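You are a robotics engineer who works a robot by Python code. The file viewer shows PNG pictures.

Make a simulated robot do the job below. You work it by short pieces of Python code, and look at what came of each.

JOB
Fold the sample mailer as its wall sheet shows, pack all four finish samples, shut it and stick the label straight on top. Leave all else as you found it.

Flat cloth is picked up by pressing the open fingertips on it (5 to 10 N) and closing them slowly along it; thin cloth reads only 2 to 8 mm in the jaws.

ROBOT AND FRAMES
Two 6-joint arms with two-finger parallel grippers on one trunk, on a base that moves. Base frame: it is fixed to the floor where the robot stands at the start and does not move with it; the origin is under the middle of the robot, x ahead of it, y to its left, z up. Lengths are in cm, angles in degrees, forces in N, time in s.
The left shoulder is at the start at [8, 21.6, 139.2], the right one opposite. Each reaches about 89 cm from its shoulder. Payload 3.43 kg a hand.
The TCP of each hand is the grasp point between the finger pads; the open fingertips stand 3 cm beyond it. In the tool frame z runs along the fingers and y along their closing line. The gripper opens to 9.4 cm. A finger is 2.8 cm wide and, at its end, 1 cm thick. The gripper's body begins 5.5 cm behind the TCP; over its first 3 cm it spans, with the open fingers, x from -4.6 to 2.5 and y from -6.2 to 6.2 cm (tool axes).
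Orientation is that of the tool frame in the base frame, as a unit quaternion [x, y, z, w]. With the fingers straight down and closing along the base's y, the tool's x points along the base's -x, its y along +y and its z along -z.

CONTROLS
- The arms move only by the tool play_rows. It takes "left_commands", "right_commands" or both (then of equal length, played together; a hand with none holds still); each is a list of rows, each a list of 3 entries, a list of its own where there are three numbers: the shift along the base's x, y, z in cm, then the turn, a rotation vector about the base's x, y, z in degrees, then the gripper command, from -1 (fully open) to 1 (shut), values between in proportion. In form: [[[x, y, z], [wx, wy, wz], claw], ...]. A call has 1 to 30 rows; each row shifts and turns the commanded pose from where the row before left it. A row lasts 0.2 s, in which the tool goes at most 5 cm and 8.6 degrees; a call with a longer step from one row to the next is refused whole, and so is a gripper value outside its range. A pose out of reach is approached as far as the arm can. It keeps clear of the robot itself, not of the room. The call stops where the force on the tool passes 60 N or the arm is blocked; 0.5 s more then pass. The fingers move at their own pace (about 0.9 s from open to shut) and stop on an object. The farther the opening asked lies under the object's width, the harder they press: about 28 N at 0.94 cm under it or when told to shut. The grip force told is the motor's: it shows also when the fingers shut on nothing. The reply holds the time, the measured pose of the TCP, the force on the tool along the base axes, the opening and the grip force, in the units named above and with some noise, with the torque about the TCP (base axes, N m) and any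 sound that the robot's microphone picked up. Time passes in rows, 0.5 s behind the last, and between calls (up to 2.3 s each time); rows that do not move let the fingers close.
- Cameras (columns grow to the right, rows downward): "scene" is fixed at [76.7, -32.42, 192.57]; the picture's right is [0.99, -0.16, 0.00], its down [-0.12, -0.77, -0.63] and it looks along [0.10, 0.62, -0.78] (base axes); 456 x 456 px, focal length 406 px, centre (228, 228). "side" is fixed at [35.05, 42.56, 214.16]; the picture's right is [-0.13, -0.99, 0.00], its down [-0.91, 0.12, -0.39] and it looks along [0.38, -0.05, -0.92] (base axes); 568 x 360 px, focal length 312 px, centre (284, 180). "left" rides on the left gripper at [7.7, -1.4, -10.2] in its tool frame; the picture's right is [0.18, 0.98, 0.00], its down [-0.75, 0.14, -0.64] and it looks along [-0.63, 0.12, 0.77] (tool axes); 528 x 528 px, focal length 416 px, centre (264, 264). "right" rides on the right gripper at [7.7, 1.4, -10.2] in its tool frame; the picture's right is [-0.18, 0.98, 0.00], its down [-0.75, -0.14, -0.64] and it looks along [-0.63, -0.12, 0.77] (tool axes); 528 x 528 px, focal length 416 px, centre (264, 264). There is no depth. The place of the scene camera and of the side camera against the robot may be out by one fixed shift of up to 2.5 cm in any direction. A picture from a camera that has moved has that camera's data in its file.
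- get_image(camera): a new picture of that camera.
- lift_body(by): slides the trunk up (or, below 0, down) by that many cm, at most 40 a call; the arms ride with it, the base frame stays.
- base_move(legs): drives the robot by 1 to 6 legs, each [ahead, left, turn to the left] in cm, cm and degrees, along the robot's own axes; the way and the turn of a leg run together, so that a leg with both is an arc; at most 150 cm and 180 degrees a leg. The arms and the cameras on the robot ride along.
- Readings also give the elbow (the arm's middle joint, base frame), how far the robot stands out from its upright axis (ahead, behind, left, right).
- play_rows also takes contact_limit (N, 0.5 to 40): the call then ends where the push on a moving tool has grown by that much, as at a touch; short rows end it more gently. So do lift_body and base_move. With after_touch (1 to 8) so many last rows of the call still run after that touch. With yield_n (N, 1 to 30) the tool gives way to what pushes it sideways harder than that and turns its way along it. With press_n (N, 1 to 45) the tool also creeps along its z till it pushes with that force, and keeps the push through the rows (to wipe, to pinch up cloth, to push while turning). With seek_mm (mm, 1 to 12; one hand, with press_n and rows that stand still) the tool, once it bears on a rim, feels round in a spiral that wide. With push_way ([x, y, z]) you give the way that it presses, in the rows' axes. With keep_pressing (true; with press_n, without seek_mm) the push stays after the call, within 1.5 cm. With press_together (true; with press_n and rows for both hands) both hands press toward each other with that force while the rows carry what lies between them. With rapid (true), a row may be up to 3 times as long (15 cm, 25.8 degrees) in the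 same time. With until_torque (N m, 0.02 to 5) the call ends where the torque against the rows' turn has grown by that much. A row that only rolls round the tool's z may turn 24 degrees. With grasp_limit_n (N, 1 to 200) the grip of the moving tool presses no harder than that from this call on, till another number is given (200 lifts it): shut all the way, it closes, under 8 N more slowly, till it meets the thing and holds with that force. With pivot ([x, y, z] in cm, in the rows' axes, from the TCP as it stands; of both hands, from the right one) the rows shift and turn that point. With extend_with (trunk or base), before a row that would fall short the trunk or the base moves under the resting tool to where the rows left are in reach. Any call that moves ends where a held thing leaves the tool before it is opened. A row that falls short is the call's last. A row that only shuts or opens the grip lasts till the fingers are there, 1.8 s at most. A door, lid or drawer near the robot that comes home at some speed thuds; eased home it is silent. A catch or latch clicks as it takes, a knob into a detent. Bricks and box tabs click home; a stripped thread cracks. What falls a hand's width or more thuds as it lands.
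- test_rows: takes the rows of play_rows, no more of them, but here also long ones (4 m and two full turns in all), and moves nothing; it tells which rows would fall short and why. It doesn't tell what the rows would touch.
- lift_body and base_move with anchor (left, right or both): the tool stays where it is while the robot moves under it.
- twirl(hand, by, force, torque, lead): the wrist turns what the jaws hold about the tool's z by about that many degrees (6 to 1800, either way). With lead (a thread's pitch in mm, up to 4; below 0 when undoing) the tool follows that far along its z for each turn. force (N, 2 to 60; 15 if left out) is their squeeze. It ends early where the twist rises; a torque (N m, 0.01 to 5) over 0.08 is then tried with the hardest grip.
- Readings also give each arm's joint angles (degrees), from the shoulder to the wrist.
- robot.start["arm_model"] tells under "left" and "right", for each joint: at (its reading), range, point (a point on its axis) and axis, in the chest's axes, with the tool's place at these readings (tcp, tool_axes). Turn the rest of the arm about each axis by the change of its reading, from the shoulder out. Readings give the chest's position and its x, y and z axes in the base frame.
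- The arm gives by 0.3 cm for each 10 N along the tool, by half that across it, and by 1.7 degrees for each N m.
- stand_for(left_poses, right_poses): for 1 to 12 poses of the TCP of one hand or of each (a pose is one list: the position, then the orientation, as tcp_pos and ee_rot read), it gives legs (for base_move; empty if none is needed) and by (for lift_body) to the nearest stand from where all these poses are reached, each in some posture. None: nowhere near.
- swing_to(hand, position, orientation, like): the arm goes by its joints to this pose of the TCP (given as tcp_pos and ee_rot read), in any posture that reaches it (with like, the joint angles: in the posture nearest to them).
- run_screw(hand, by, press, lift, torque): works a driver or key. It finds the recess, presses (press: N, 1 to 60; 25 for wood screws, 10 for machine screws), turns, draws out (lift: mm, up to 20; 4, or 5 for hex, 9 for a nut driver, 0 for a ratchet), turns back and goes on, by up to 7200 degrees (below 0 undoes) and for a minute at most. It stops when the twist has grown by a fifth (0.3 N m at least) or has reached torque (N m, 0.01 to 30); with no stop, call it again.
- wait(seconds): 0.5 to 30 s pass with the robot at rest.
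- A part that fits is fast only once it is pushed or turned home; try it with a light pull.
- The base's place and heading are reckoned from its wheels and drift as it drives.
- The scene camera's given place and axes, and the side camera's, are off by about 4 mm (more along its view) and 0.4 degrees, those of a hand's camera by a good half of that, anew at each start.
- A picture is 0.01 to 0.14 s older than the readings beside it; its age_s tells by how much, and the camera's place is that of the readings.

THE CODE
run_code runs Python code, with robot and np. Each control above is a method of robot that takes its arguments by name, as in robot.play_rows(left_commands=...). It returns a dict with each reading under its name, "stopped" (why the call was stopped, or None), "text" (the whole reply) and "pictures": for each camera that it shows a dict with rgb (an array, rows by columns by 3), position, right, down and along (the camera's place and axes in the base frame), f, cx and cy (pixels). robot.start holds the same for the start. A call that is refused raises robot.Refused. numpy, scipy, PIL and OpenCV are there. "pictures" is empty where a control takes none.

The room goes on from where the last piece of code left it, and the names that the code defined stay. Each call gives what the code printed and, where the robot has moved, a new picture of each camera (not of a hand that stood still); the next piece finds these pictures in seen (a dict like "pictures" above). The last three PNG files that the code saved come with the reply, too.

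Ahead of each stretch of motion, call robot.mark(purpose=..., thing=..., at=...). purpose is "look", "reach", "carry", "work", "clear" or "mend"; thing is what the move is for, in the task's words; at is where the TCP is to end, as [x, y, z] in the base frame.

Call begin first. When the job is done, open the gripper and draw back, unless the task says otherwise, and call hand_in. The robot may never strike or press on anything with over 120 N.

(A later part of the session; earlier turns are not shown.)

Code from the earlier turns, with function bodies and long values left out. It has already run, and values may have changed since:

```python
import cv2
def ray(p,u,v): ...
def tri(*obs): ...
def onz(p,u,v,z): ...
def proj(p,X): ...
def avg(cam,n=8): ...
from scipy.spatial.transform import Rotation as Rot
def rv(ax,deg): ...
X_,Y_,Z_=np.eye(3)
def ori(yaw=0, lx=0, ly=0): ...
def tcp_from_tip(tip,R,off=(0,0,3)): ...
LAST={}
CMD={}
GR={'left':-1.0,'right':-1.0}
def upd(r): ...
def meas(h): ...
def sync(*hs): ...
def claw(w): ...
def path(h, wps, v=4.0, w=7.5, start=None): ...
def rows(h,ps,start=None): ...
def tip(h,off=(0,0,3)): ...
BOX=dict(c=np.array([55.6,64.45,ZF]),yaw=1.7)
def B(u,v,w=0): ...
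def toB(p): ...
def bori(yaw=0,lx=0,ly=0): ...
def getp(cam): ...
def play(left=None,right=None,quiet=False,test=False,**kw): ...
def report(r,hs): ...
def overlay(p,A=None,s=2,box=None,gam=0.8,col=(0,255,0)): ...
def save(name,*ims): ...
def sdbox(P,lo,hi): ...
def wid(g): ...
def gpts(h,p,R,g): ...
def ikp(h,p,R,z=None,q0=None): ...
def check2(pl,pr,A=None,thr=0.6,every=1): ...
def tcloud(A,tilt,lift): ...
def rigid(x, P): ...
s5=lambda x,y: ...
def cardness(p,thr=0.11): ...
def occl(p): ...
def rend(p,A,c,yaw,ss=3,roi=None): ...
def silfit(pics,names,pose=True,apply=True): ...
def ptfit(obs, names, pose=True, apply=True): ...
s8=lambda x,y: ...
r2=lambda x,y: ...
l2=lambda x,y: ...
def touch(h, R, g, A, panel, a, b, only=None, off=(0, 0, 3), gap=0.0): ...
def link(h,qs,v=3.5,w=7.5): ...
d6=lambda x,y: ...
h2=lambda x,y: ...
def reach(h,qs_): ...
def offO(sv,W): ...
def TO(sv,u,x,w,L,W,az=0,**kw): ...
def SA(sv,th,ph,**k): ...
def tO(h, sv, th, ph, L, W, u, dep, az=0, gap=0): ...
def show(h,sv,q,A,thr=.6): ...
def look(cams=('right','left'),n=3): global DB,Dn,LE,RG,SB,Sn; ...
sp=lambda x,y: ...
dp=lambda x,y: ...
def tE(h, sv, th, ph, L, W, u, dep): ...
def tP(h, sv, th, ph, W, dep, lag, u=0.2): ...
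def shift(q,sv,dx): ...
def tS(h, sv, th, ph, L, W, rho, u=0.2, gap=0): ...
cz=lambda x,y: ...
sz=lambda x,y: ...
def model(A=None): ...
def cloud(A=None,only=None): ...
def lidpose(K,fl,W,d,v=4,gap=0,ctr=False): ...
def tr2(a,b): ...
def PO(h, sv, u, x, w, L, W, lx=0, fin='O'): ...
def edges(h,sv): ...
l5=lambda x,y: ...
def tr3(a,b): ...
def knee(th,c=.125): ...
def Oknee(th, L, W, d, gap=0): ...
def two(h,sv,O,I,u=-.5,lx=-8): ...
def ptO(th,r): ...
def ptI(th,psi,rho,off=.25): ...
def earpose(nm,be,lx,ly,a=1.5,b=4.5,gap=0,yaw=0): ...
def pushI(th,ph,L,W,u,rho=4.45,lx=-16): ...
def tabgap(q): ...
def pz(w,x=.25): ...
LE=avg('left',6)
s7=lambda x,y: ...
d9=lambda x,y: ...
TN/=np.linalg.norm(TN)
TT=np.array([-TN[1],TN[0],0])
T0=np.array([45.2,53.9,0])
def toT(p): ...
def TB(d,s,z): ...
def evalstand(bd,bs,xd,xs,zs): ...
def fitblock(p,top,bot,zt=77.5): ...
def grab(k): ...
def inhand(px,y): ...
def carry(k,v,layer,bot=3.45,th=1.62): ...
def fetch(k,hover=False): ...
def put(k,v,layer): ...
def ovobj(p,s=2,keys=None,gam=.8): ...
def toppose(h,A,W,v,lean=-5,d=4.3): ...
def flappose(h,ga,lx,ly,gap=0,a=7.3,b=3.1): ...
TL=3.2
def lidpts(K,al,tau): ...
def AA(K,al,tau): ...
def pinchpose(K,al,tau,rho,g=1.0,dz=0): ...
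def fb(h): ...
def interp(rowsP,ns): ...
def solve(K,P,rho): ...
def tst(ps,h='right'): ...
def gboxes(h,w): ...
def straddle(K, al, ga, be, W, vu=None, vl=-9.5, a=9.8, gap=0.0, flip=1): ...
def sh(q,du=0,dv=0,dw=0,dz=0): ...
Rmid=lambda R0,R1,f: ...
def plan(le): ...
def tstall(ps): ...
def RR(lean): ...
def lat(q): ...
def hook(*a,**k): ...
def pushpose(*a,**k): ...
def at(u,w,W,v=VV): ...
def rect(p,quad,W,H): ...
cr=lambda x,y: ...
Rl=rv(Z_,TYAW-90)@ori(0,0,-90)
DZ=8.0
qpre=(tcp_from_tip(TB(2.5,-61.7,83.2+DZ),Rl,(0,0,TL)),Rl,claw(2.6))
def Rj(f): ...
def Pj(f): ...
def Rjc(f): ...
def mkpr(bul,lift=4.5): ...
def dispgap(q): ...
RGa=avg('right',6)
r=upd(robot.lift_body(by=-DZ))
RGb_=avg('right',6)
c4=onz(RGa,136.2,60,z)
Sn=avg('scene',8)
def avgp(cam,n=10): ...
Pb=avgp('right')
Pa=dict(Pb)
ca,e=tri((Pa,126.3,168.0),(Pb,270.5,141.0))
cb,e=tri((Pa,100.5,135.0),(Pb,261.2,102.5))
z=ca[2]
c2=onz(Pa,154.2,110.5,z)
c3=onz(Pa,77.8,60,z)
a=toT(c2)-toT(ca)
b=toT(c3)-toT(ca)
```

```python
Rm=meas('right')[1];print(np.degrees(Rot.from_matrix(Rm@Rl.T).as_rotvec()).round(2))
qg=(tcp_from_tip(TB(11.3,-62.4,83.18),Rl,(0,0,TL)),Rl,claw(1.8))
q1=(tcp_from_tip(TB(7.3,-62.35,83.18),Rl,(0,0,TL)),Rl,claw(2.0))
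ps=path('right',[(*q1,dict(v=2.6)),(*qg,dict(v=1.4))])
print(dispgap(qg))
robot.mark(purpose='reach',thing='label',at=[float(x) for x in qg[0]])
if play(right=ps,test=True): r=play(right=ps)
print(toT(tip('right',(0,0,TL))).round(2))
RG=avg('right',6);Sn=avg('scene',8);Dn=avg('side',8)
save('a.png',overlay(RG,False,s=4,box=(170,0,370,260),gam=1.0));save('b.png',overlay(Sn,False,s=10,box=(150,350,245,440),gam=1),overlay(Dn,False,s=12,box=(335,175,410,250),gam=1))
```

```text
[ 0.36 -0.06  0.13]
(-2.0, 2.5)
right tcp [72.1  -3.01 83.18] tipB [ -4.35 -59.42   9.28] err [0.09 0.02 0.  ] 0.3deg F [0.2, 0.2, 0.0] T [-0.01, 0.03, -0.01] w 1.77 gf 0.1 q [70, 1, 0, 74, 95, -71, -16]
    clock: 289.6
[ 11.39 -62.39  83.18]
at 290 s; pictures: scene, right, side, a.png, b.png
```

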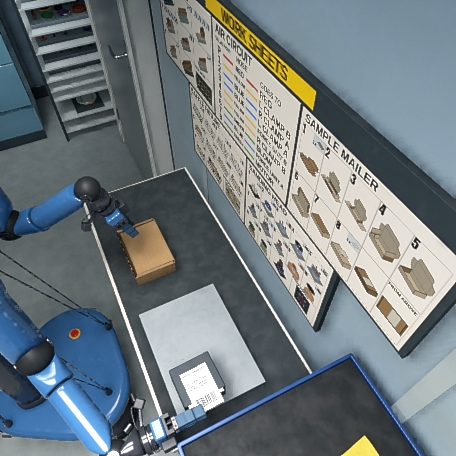

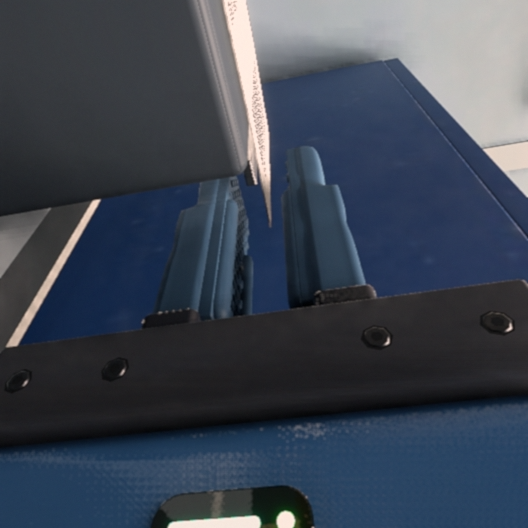

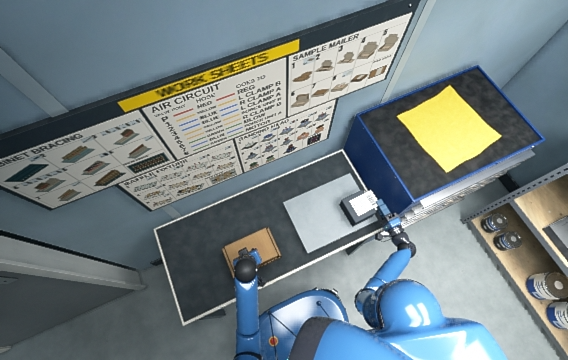

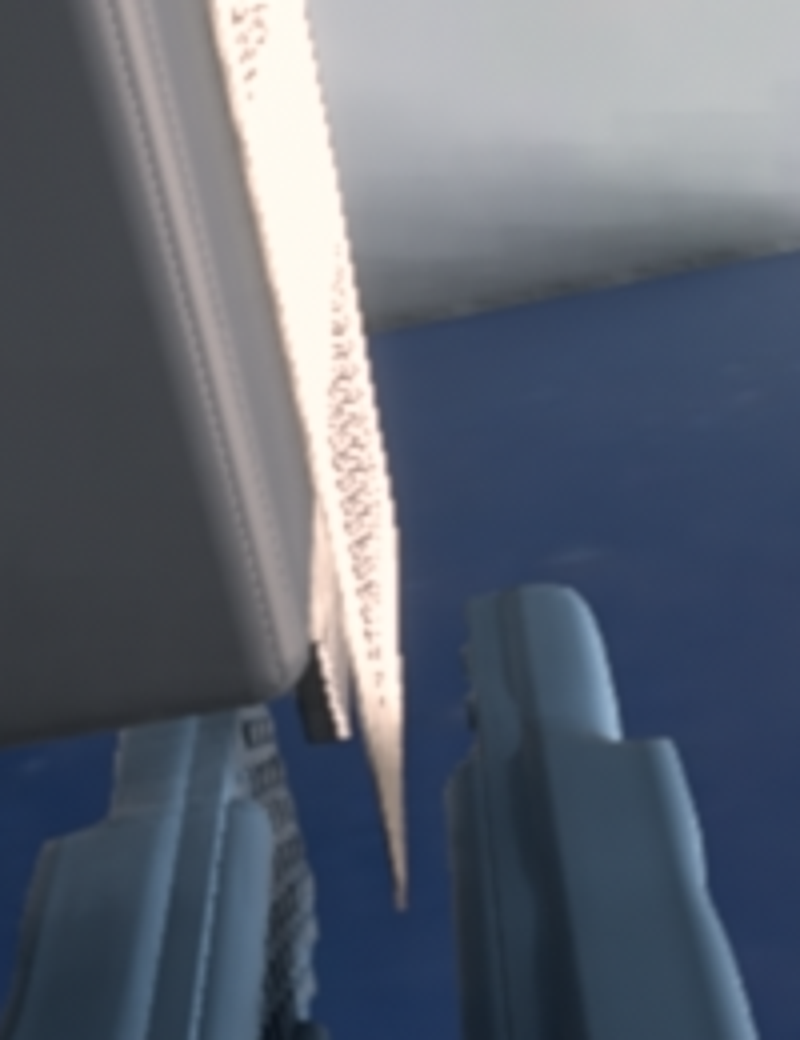

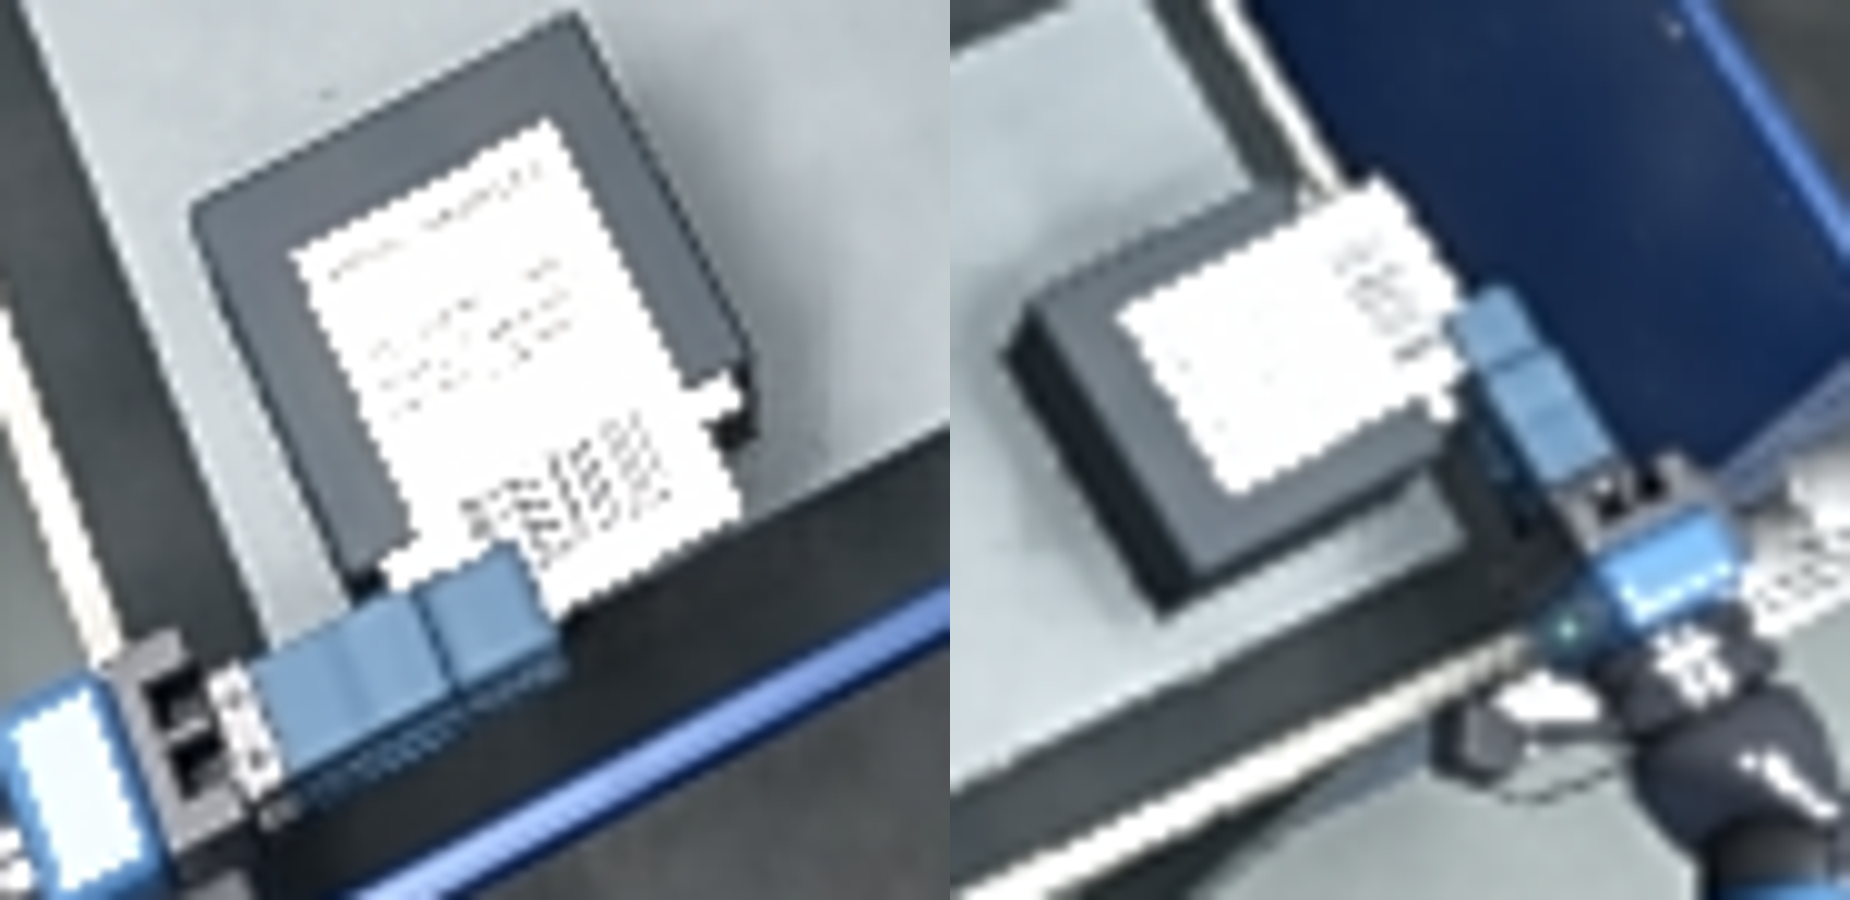

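```python
p,R=meas('right')
for nm,o in(('corner',[(Pa,126.3,168.0),(Pb,270.5,141.0),(RG,270.3,228.0)]),('bar',[(Pa,100.5,135.0),(Pb,261.2,102.5),(RG,257.5,184.5)])):
    X,e=tri(*o);print(nm,toT(X).round(2),np.round(e,2),'tool',((X-p)@R).round(2))
    X,e=tri(*o[1:]);print('   2 views',toT(X).round(2),np.round(e,2),'tool',((X-p)@R).round(2))
im=overlay(RG,False,s=4,box=(170,0,370,260),gam=1.0)
for Q,c in(([[1.4,0,3.2],[1.4,0,-2]],(0,255,0)),([[-1.4,0,3.2],[1.4,0,3.2]],(255,0,0)),([[1.4,.885,3.2],[1.4,.885,-2]],(0,255,255)),([[1.4,-.885,3.2],[1.4,-.885,-2]],(0,255,255))):
    uv=(proj(RG,p+np.array(Q)@R.T)-[170,0])*4;cv2.polylines(im,[uv.round().astype(np.int32)],False,c,1,cv2.LINE_AA)
save('a.png',im)
```

```text
corner [  9.57 -62.9   83.22] [0.07 0.03 0.1 ] tool [-0.49  0.04  1.37]
   2 views [ 10.07 -63.15  83.19] [0.04 0.04] tool [-0.75  0.02  1.87]
bar [  8.29 -60.44  83.26] [0.06 0.06 0.11] tool [1.97 0.09 0.11]
   2 views [  8.72 -60.6   83.24] [0.07 0.07] tool [1.81 0.06 0.53]
at 290 s; pictures: a.png
```

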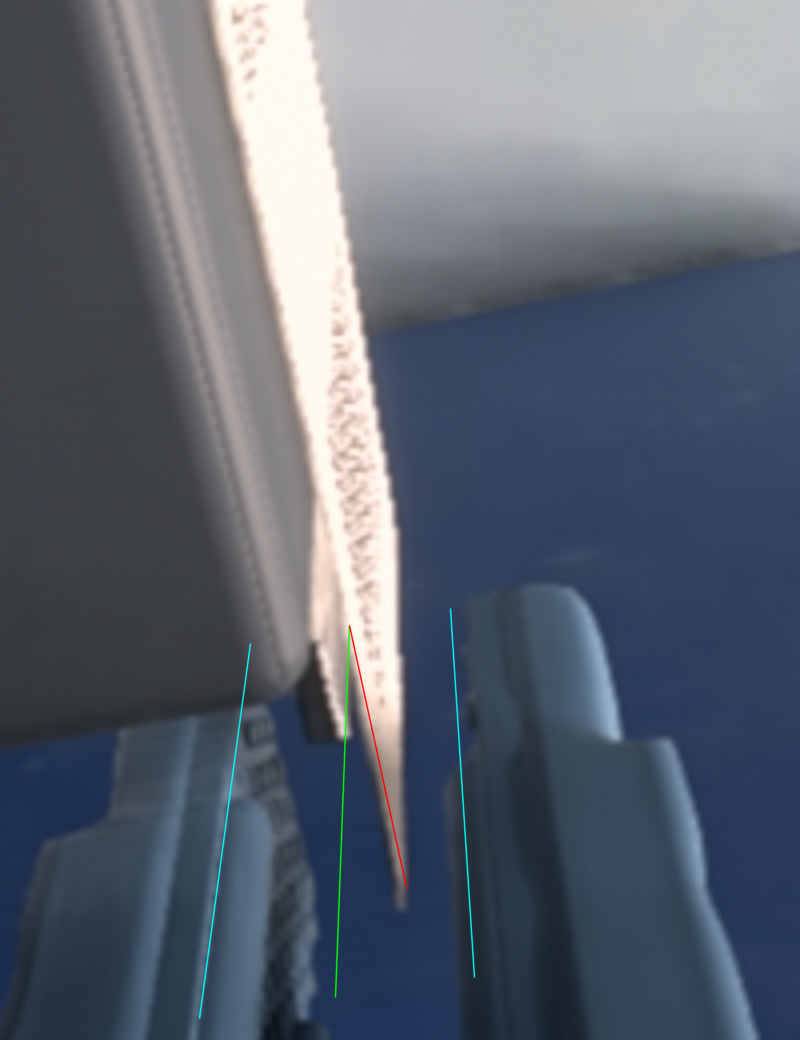

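```python
p0,R0_=CMD['right']
robot.mark(purpose='carry',thing='label',at=[float(x) for x in p0+[0,0,3]])
r=play(right=[(p0,R0_,1.0),(p0,R0_,1.0)])
RGc=avg('right',4)
ps=path('right',[(p0+np.array([0,0,.6])-.2*TT,None,1.0,dict(v=.35)),(p0+np.array([0,0,2.6])-.6*TT,None,1.0,dict(v=.6))])
r=play(right=ps,contact_limit=10)
RG=avg('right',6);Sn=avg('scene',8);Dn=avg('side',8)
save('a.png',overlay(RGc,False,s=4,box=(170,0,370,260),gam=1.0),overlay(RG,False,s=4,box=(170,0,370,260),gam=1.0));save('b.png',overlay(Sn,False,s=10,box=(150,340,245,440),gam=1),overlay(Dn,False,s=12,box=(335,175,410,250),gam=1))
```

```text
right tcp [71.95 -3.03 83.33] tipB [ -4.5  -59.39   9.44] err [-0.06 -0.    0.15] 0.5deg F [-0.3, 0.0, 2.8] T [0.14, -0.09, 0.23] w 0.0 gf 28.1 q [70, 1, 0, 74, 96, -71, -16]
    clock: 290.6
right tcp [72.23 -3.56 85.73] tipB [ -4.4  -59.99  11.83] err [ 0.04  0.04 -0.05] 0.3deg F [-0.6, 0.6, 0.0] T [0.0, -0.03, -0.01] w 0.0 gf 27.9 q [70, 0, 0, 80, 93, -71, -10]
    clock: 292.3
at 292 s; pictures: scene, right, side, a.png, b.png
```

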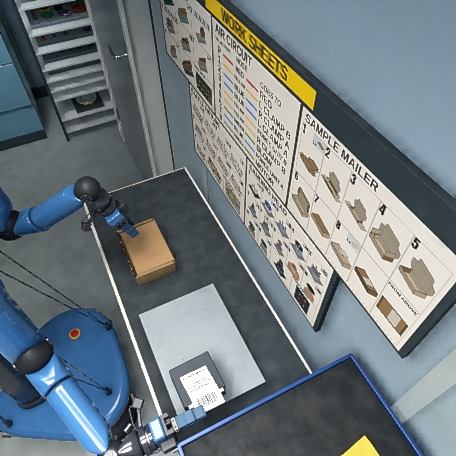

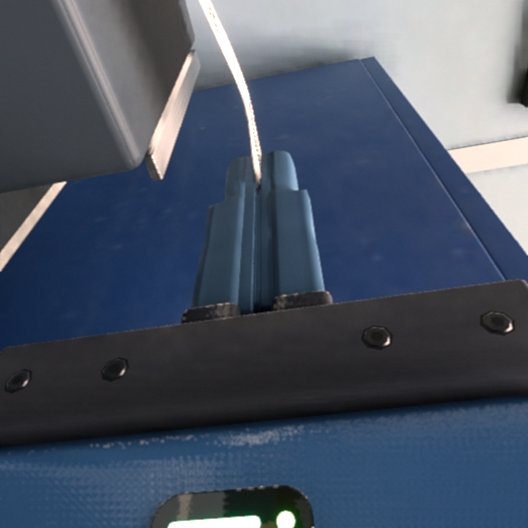

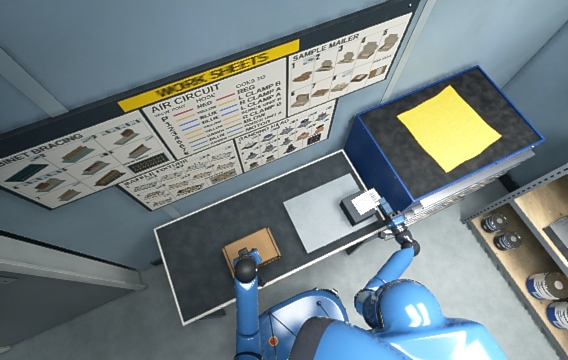

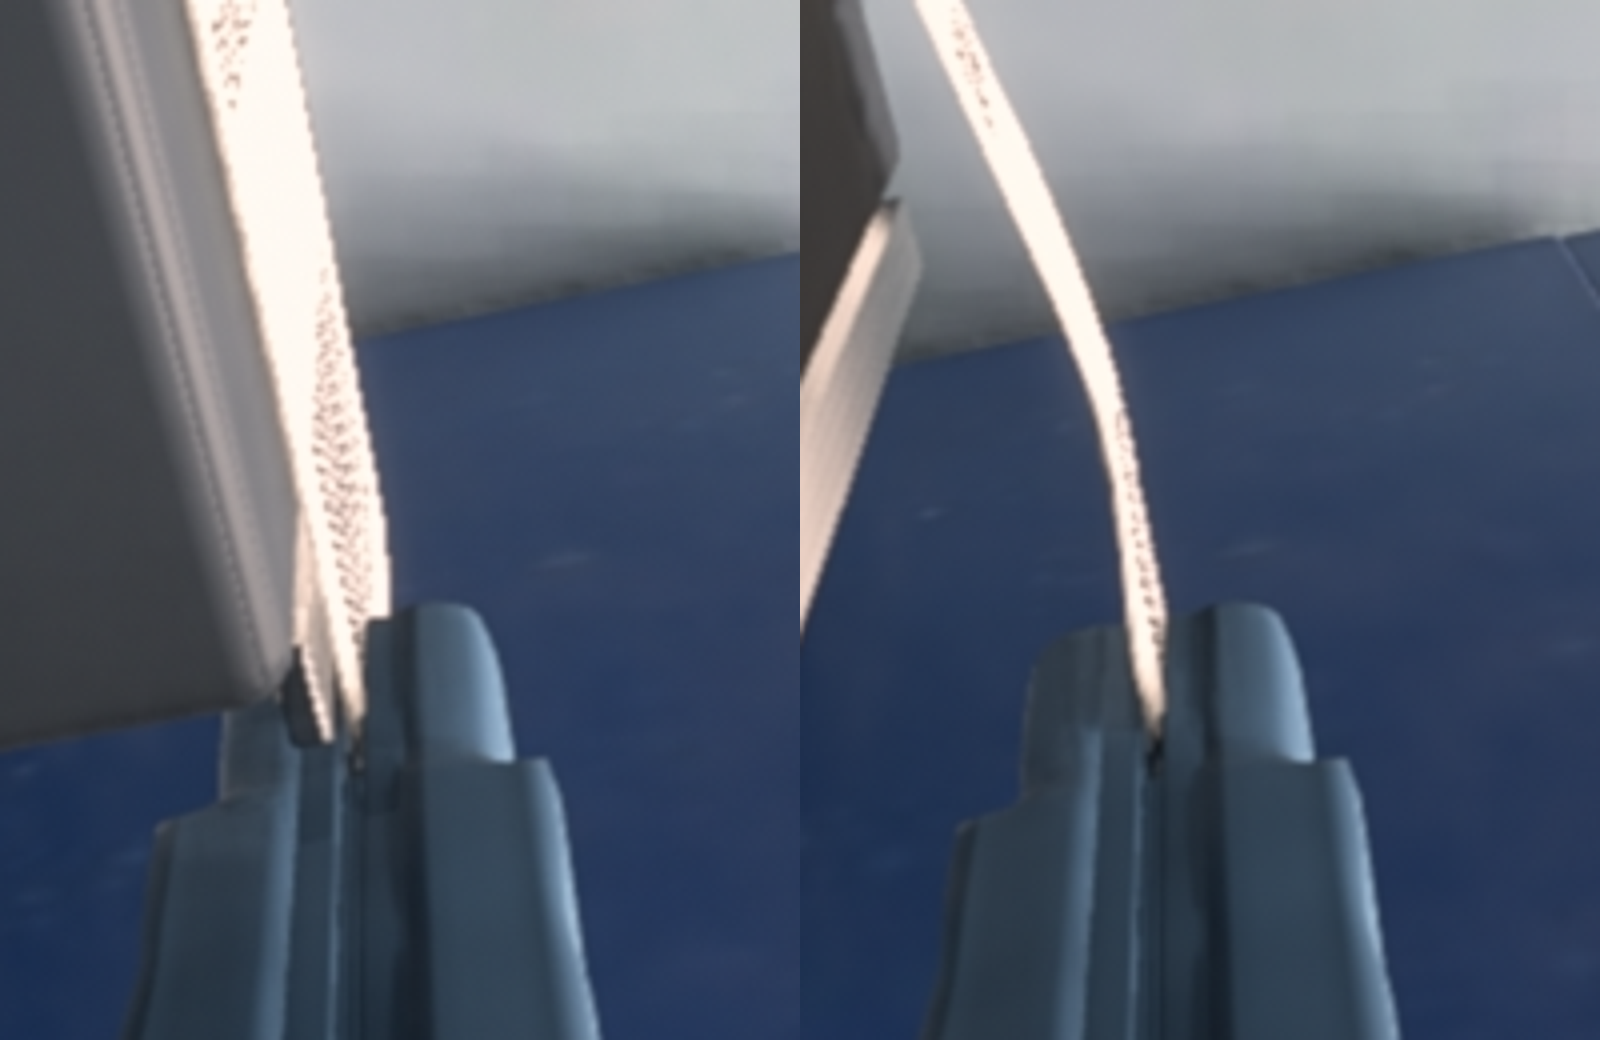

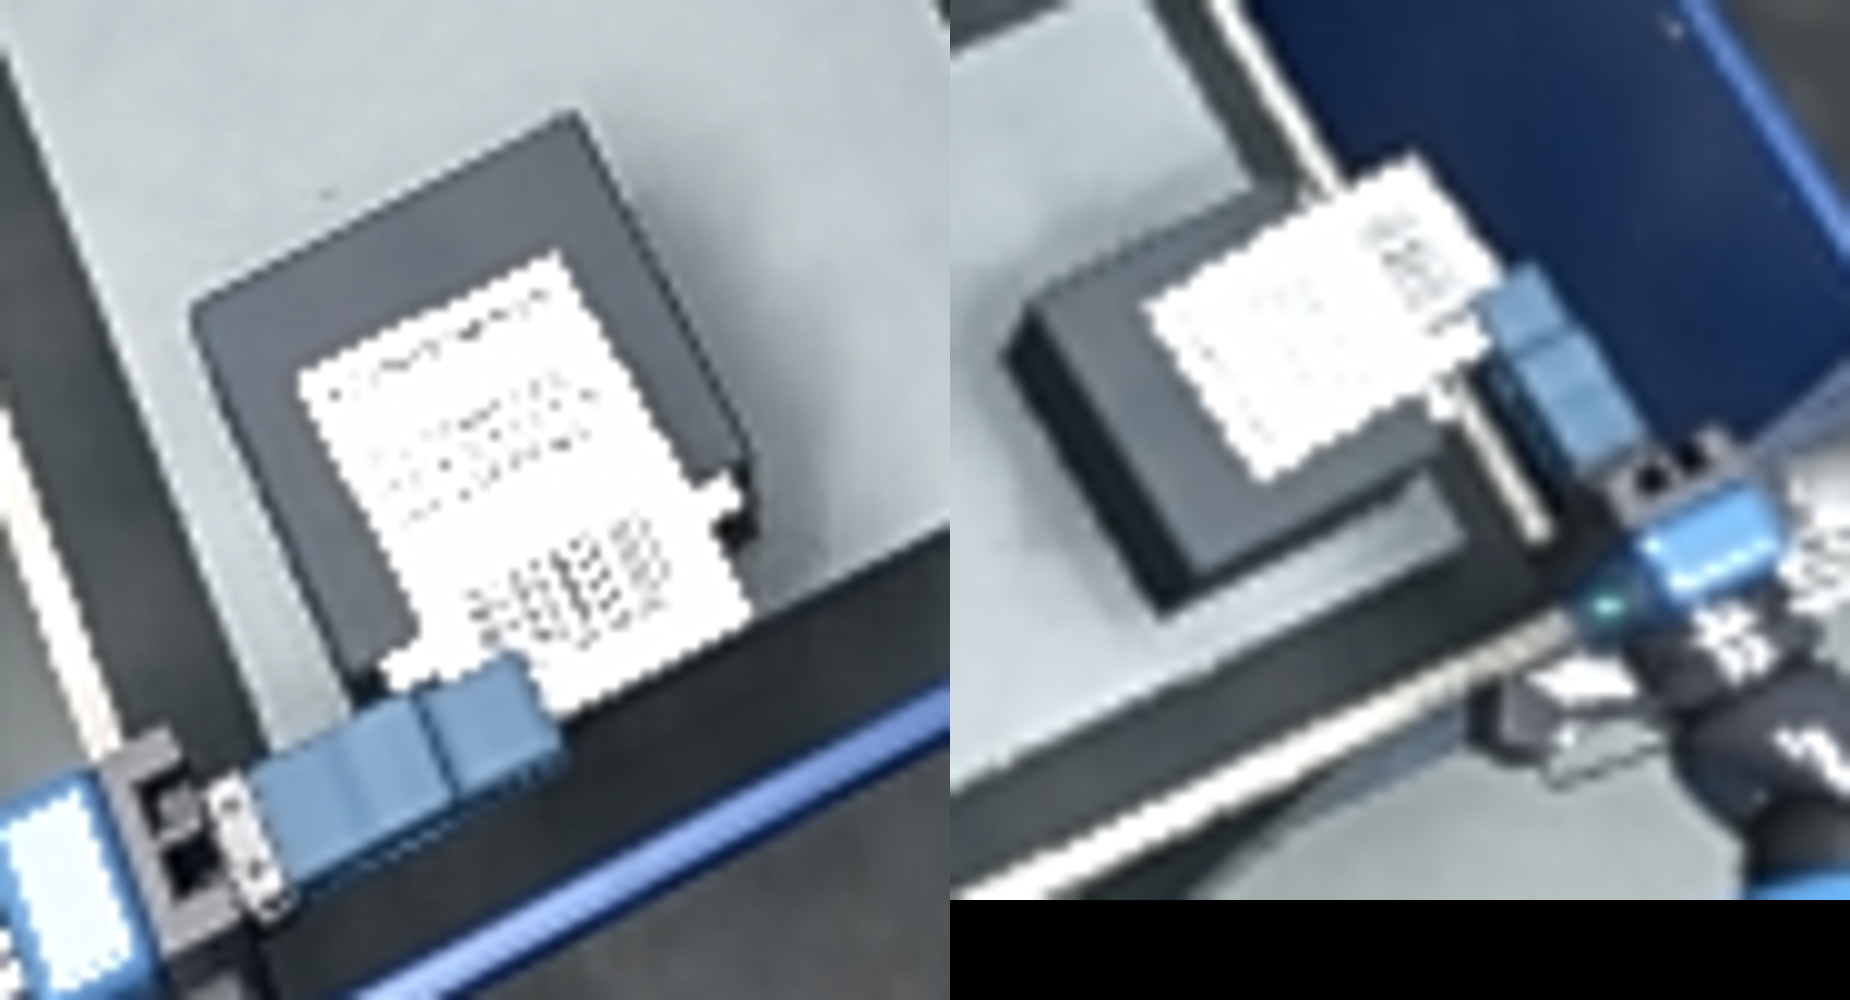

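```python
p0,R0_=CMD['right']
ps=path('right',[(p0+np.array([0,0,3.0]),None,1.0,dict(v=1.2)),(p0+np.array([0,0,5.8])+2*TT,None,1.0,dict(v=1.6))])
r=play(right=ps)
RG=avg('right',6);Sn=avg('scene',8);Dn=avg('side',8)
save('a.png',overlay(RG,False,s=4,box=(130,0,370,260),gam=1.0));save('b.png',overlay(Sn,False,s=10,box=(150,330,245,430),gam=1),overlay(Dn,False,s=12,box=(335,170,410,245),gam=1))
```

```text
right tcp [71.47 -1.67 91.56] tipB [ -4.51 -57.96  17.66] err [-0.11  0.03 -0.02] 0.3deg F [0.4, 0.2, 0.1] T [-0.02, -0.01, 0.01] w 0.0 gf 28.2 q [69, -5, 0, 96, 90, -69, 1]
    clock: 293.9
at 294 s; pictures: scene, right, side, a.png, b.png
```

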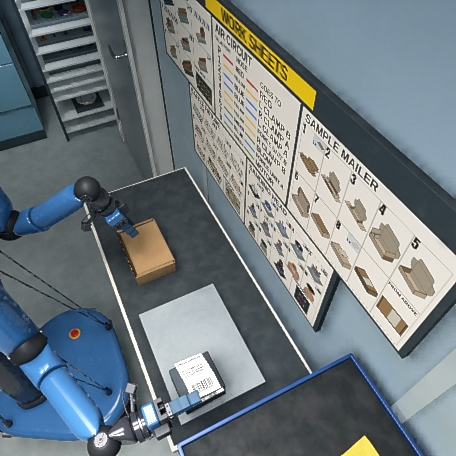

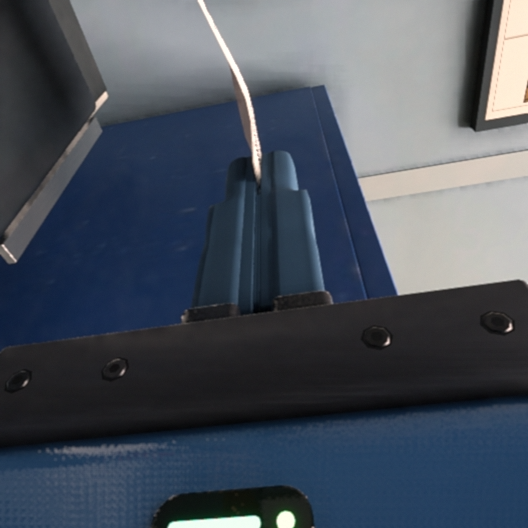

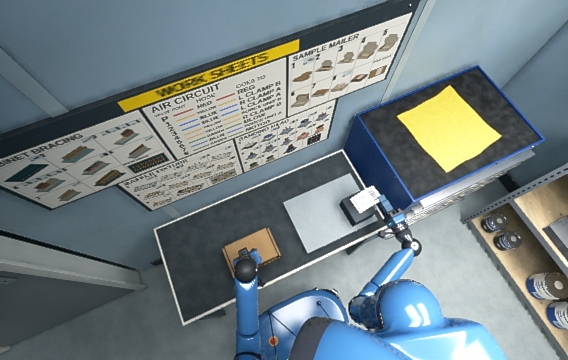

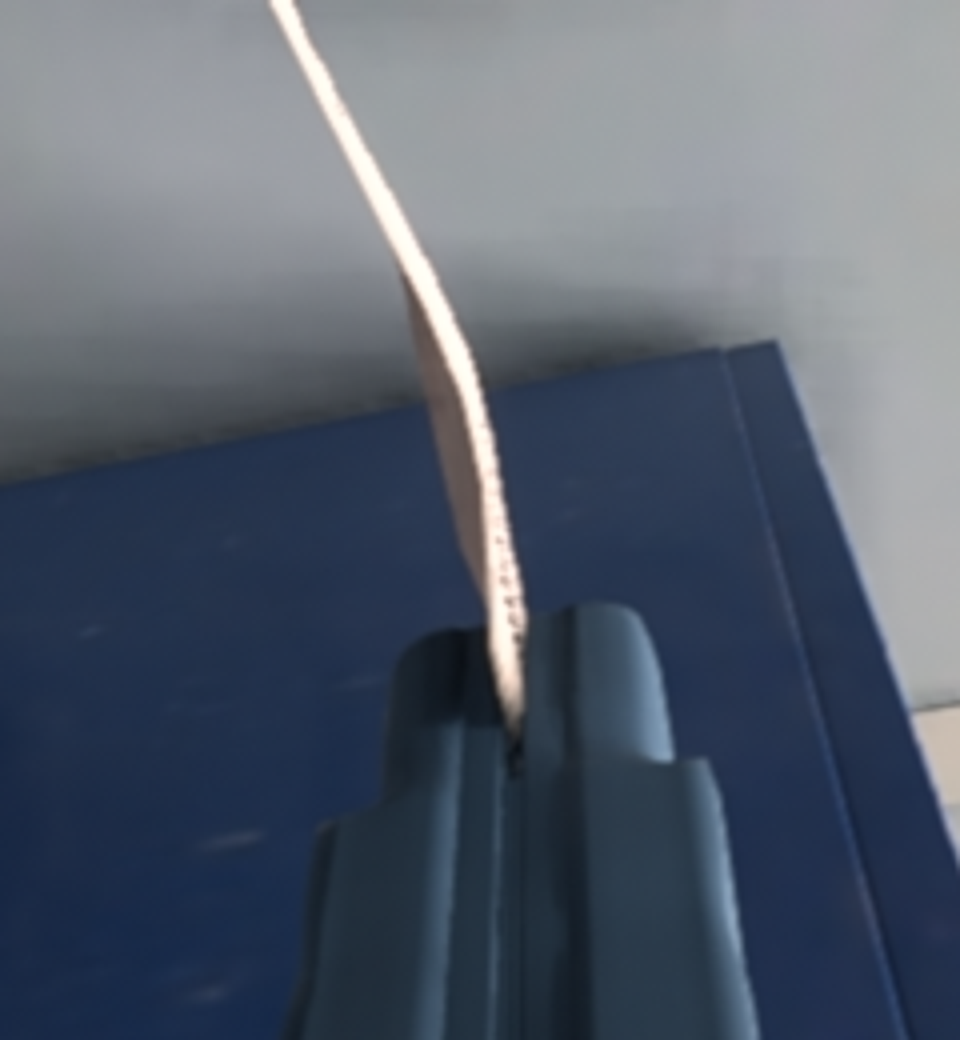

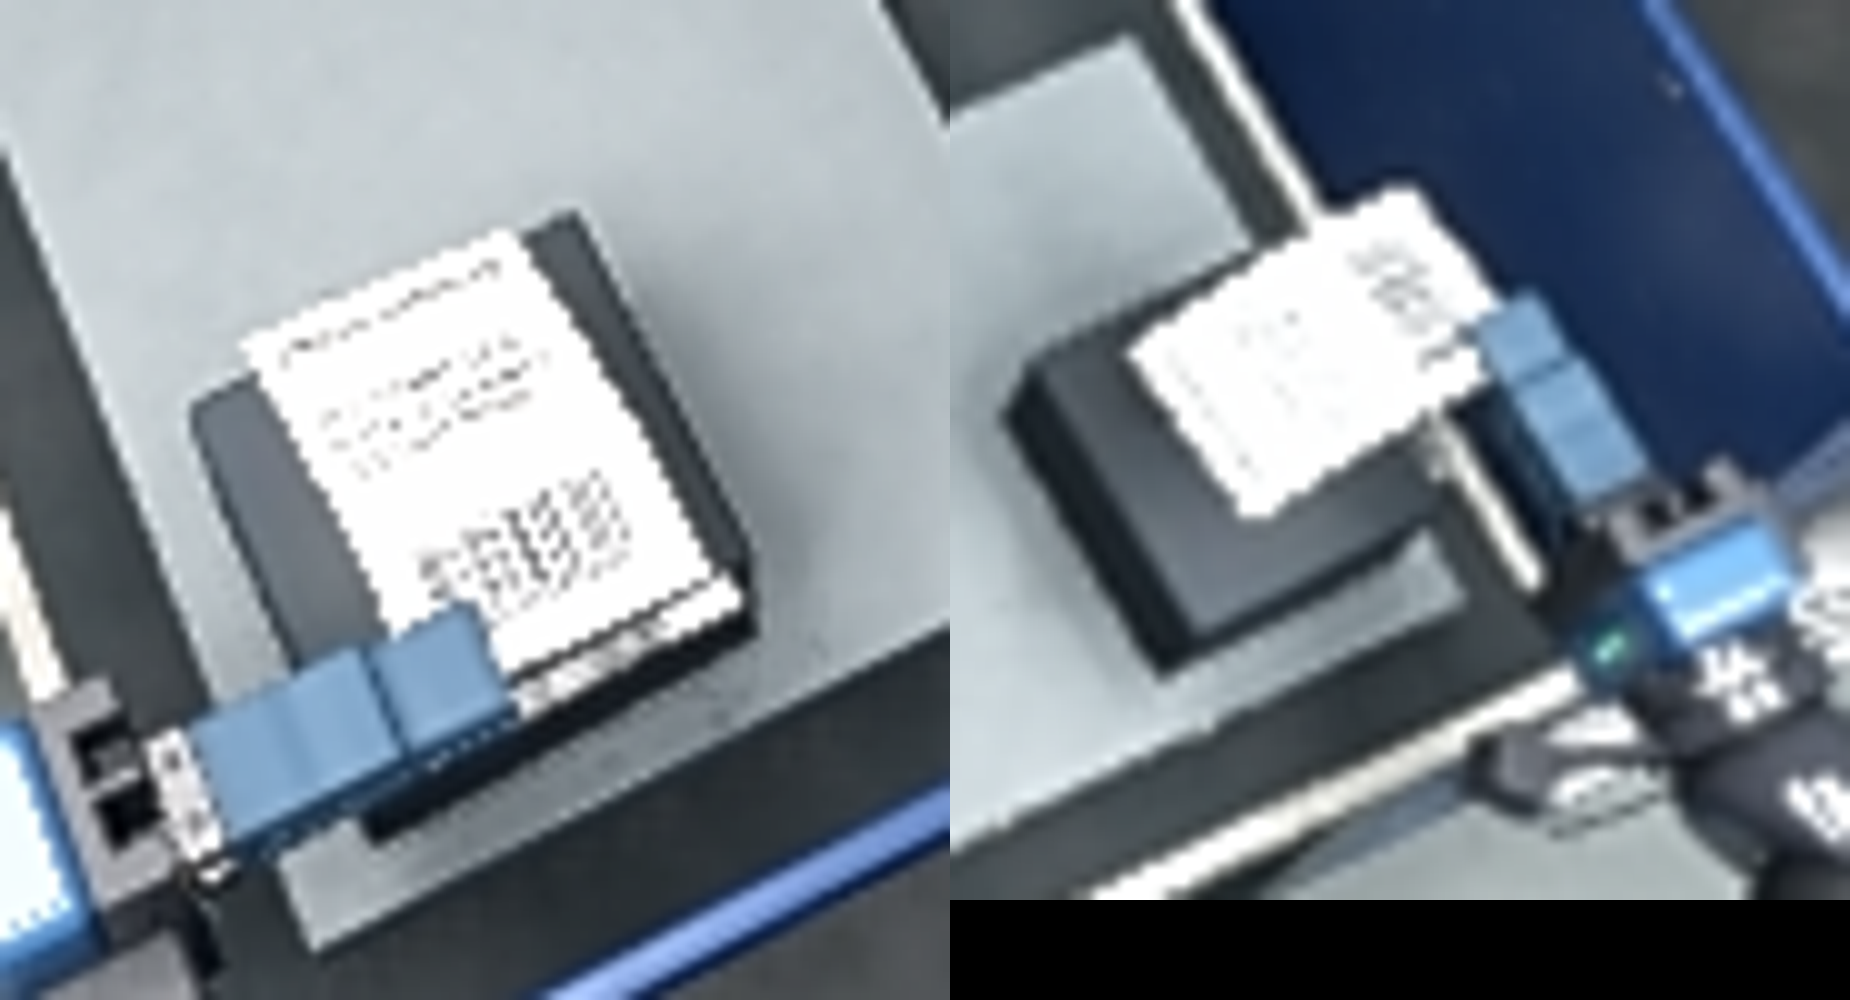

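```python
p,R=meas('right')
obs={'far-near':((173.8,364.3),(360.2,213.5)),'far-far':((201.0,352.6),(349.6,199.3)),'end-far':((222.5,387.8),(372.9,185.2))}
for k,(a,b) in obs.items():
    X,e=tri((Sn,*a),(Dn,*b));print(k,((X-p)@R).round(2),np.round(e,2))
# same corners when the label lay flat on the dispenser, for the cameras' offset
S0_=[(160+228/12,340+425/12),(160+538/12,340+258/12),(160+775/12,340+740/12)];D0_=[(330+(1428-1020)/14,175+582/14),(330+(1283-1020)/14,175+370/14),(330+(1590-1020)/14,175+203/14)]
for a,b in zip(S0_,D0_): print('flat',toT(tri((Sn,*a),(Dn,*b))[0]).round(2))
# hand camera: near edge (tool z = 1.4) and far edge (z = 9.0)
def onplane(P,u,v,zt):
    o,d=ray(P,u,v);o=(o-p)@R;d=d@R;return (o+d*(zt-o[2])/d[2]).round(2)
for x,y in[(282,0),(350,135),(425,270),(470,380),(497,520),(510,690)]: print('near',onplane(RG,130+x/4,y/4,1.4))
for x,y in[(400,270),(430,410),(460,548)]: print('far',onplane(RG,130+x/4,y/4,9.0))
```

```text
far-near [10.93 -1.89 -0.16] [0.02 0.02]
far-far [11.25 -3.48  7.47] [0.02 0.02]
end-far [-0.09 -1.27  8.29] [0.04 0.04]
flat [  8.   -51.07  83.45]
flat [ 15.86 -50.55  83.13]
flat [ 16.38 -62.28  83.02]
near [ 6.43 -0.44  1.4 ]
near [ 5.65 -0.22  1.4 ]
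near [4.79 0.05 1.4 ]
near [4.05 0.19 1.4 ]
near [3.05 0.17 1.4 ]
near [ 1.69 -0.01  1.4 ]
far [ 2.93 -1.11  9.  ]
far [ 1.4  -1.14  9.  ]
far [-0.27 -1.16  9.  ]
at 294 s; pictures: none, as the robot has not moved
```

```python
def dispgap(q):
    P=np.vstack(list(gpts('right',*q).values()));Q=np.stack([(P-T0)@TN,(P-T0)@TT,P[:,2]],1)
    return [round(float(sdbox(Q,lo,hi).min()),1) for lo,hi in(((6,-60.6,75),(19.5,-48.2,83.3)),((-1,-140,0),(50,-69.5,94)),((4,-61,70),(31,-25,75.9)),((0,-68,60),(45,40,73.65)))]
EPS=1.5
def stick(u,v,w,roll=0,eps=None):
    R=rv(Z_,BOX['yaw']-(EPS if eps is None else eps))@ori(0,0,-90)@rv(Z_,-roll);return tcp_from_tip(B(u,v,w),R,(0,0,TL)),R,1.0
p0,R0_=CMD['right'];qh=stick(5.45,-3.9,9.9,2)
t0=p0+TL*R0_[:,2];t1=qh[0]+TL*qh[1][:,2];N=22;pr=[]
for i in range(1,N+1):
    s=i/N;e=s*s*(3-2*s)*.75+.25*s;f=np.clip((e-.08)/.78,0,1);f=.5*f+.5*f*f*(3-2*f);hz=np.clip((e-.55)/.45,0,1);hz=hz*hz*(3-2*hz)
    t=t0+(t1-t0)*e+TN*4*np.sin(np.pi*e);t[2]=t0[2]+(t1[2]-t0[2])*hz;R=Rmid(R0_,qh[1],f);pr.append((t-TL*R[:,2],R,1.0))
print(max(np.linalg.norm(x[0]) for x in rows('right',pr)),max(np.linalg.norm(x[1]) for x in rows('right',pr)),np.min([dispgap(q) for q in pr],0))
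Rp=bori(0,-14,3);qLp=(tcp_from_tip(B(-4.5,-1.5,12),Rp,(0,0,TL)),Rp,claw(3.6))
pl=[(*CMD['left'],GR['left'])]*12+path('left',[qLp],v=.6,w=1.2)
check2(pl,pr,thr=1.0);print(play(left=pl,right=pr,test=True))
# lowest label corner along the way
print([toB(q[0]+q[1]@[11,-3.4,8.6]).round(1).tolist() for q in pr[12::2]])
cam=dict(LE);pL,RL_=meas('left');Tm=qLp[1]@RL_.T
for k in('right','down','along'): cam[k]=Tm@np.array(LE[k])
cam['position']=qLp[0]+Tm@(np.array(LE['position'])-pL)
print([proj(cam,B(*x)).round().tolist() for x in[(-6,9.6,5),(-6,-9.6,5),(-5.2,1.7,6.5),(-5.2,-5.9,7.5),(7,9.6,5),(7,-9.6,5)]])
print(ikp('left',tcp_from_tip(B(-3,-2.1,5.1),Rp,(0,0,TL)),Rp),ikp('left',tcp_from_tip(B(6,-2.1,5.1),Rp,(0,0,TL)),Rp),ikp('right',*stick(5.45,-3.9,7,3)[:2],q0=[0,25,0,35,90,-90,-41]),ikp('right',*stick(5.45,-9,7.3,3)[:2],q0=[0,25,0,35,90,-90,-41]),dispgap(stick(5.45,-3.9,7,3)))
```

```text
3.3433584541033468 8.934412257125372 [1.4 4.8 2.9 3.9]
hand gap min 7.4
left n 20 max err 0.00 min margin 6 [ -29.    0.    0.  122.   -5. -109.   29.]
right n 22 max err 0.00 min margin 16 [ -0.  19.   0.  51.  90. -89. -22.]
True
[[-2.1, -14.8, 13.5], [-3.8, -10.6, 10.9], [-4.8, -6.5, 8.3], [-5.1, -2.1, 6.7], [-5.2, 0.9, 6.1]]
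[[517.0, 113.0], [98.0, 17.0], [348.0, 110.0], [171.0, 85.0], [397.0, 271.0], [125.0, 219.0]]
m19 [-29, -1, 111, -4, -96, 29] m22 [-23, 11, 96, -3, -93, 24] m26 [0, 24, 38, 90, -89, -32] m20 [6, 24, 38, 87, -95, -31] [14.0, 35.3, 0.3, 0.9]
at 294 s; pictures: scene, side
```

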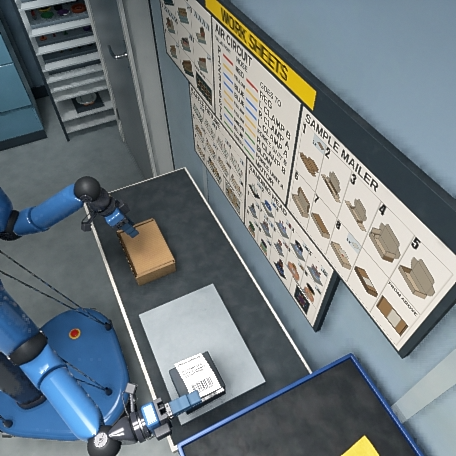

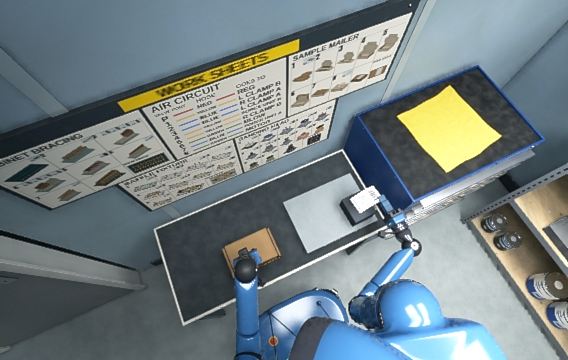

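```python
def stick(u,v,w,roll=0,eps=None):
    R=rv(Z_,BOX['yaw']-(EPS if eps is None else eps))@ori(0,0,-89)@rv(Z_,-roll);return tcp_from_tip(B(u,v,w),R,(0,0,TL)),R,1.0
qh=stick(5.45,-3.9,10.7,3);t1=qh[0]+TL*qh[1][:,2];N=25;pr=[]
for i in range(1,N+1):
    s=i/N;e=s*s*(3-2*s)*.75+.25*s;f=np.clip((e-.08)/.8,0,1);f=.65*f+.35*f*f*(3-2*f);hz=np.clip((e-.58)/.42,0,1);hz=hz*hz*(3-2*hz)
    t=t0+(t1-t0)*e+TN*4*np.sin(np.pi*e);t[2]=t0[2]+(t1[2]-t0[2])*hz+1.0*np.sin(np.pi*min(1,e/.75));R=Rmid(R0_,qh[1],f);pr.append((t-TL*R[:,2],R,1.0))
print(max(np.linalg.norm(x[0]) for x in rows('right',pr)),max(np.linalg.norm(x[1]) for x in rows('right',pr)),np.min([dispgap(q) for q in pr],0))
qLp=(tcp_from_tip(B(-4.5,-1.5,12.3),Rp,(0,0,TL)),Rp,claw(3.6))
pl=[(*CMD['left'],GR['left'])]*15+path('left',[qLp],v=.6,w=1.2)
robot.mark(purpose='carry',thing='label',at=[float(x) for x in stick(5.45,-3.9,7.2,4)[0]])
if max(np.linalg.norm(x[1]) for x in rows('right',pr))<8.5 and play(left=pl,right=pr,test=True): r=play(left=pl,right=pr)
look();save('c.png',overlay(LE,s=2,box=(0,0,528,330),gam=1))
```

```text
2.962069141797796 7.2192670364054115 [2.6 4.6 3.8 4.8]
left tcp [55.31 52.69 89.26] tipB [-4.53 -1.4  12.46] err [-0.03  0.08 -0.04] 0.3deg F [0.1, -0.5, 0.6] T [0.01, -0.02, 0.0] w 3.6 gf 0.0 q [-30, 0, 0, 123, -5, -109, 29]
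right tcp [67.26 50.59 84.55] tipB [ 5.44 -4.09 10.6 ] err [-0.01  0.01 -0.11] 0.3deg F [-0.1, 0.4, -0.7] T [-0.02, -0.01, -0.01] w 0.0 gf 27.8 q [0, 18, 0, 55, 89, -89, -20]
    clock: 299.3
at 299 s; pictures: scene, right, left, side, a.png, b.png, c.png
```

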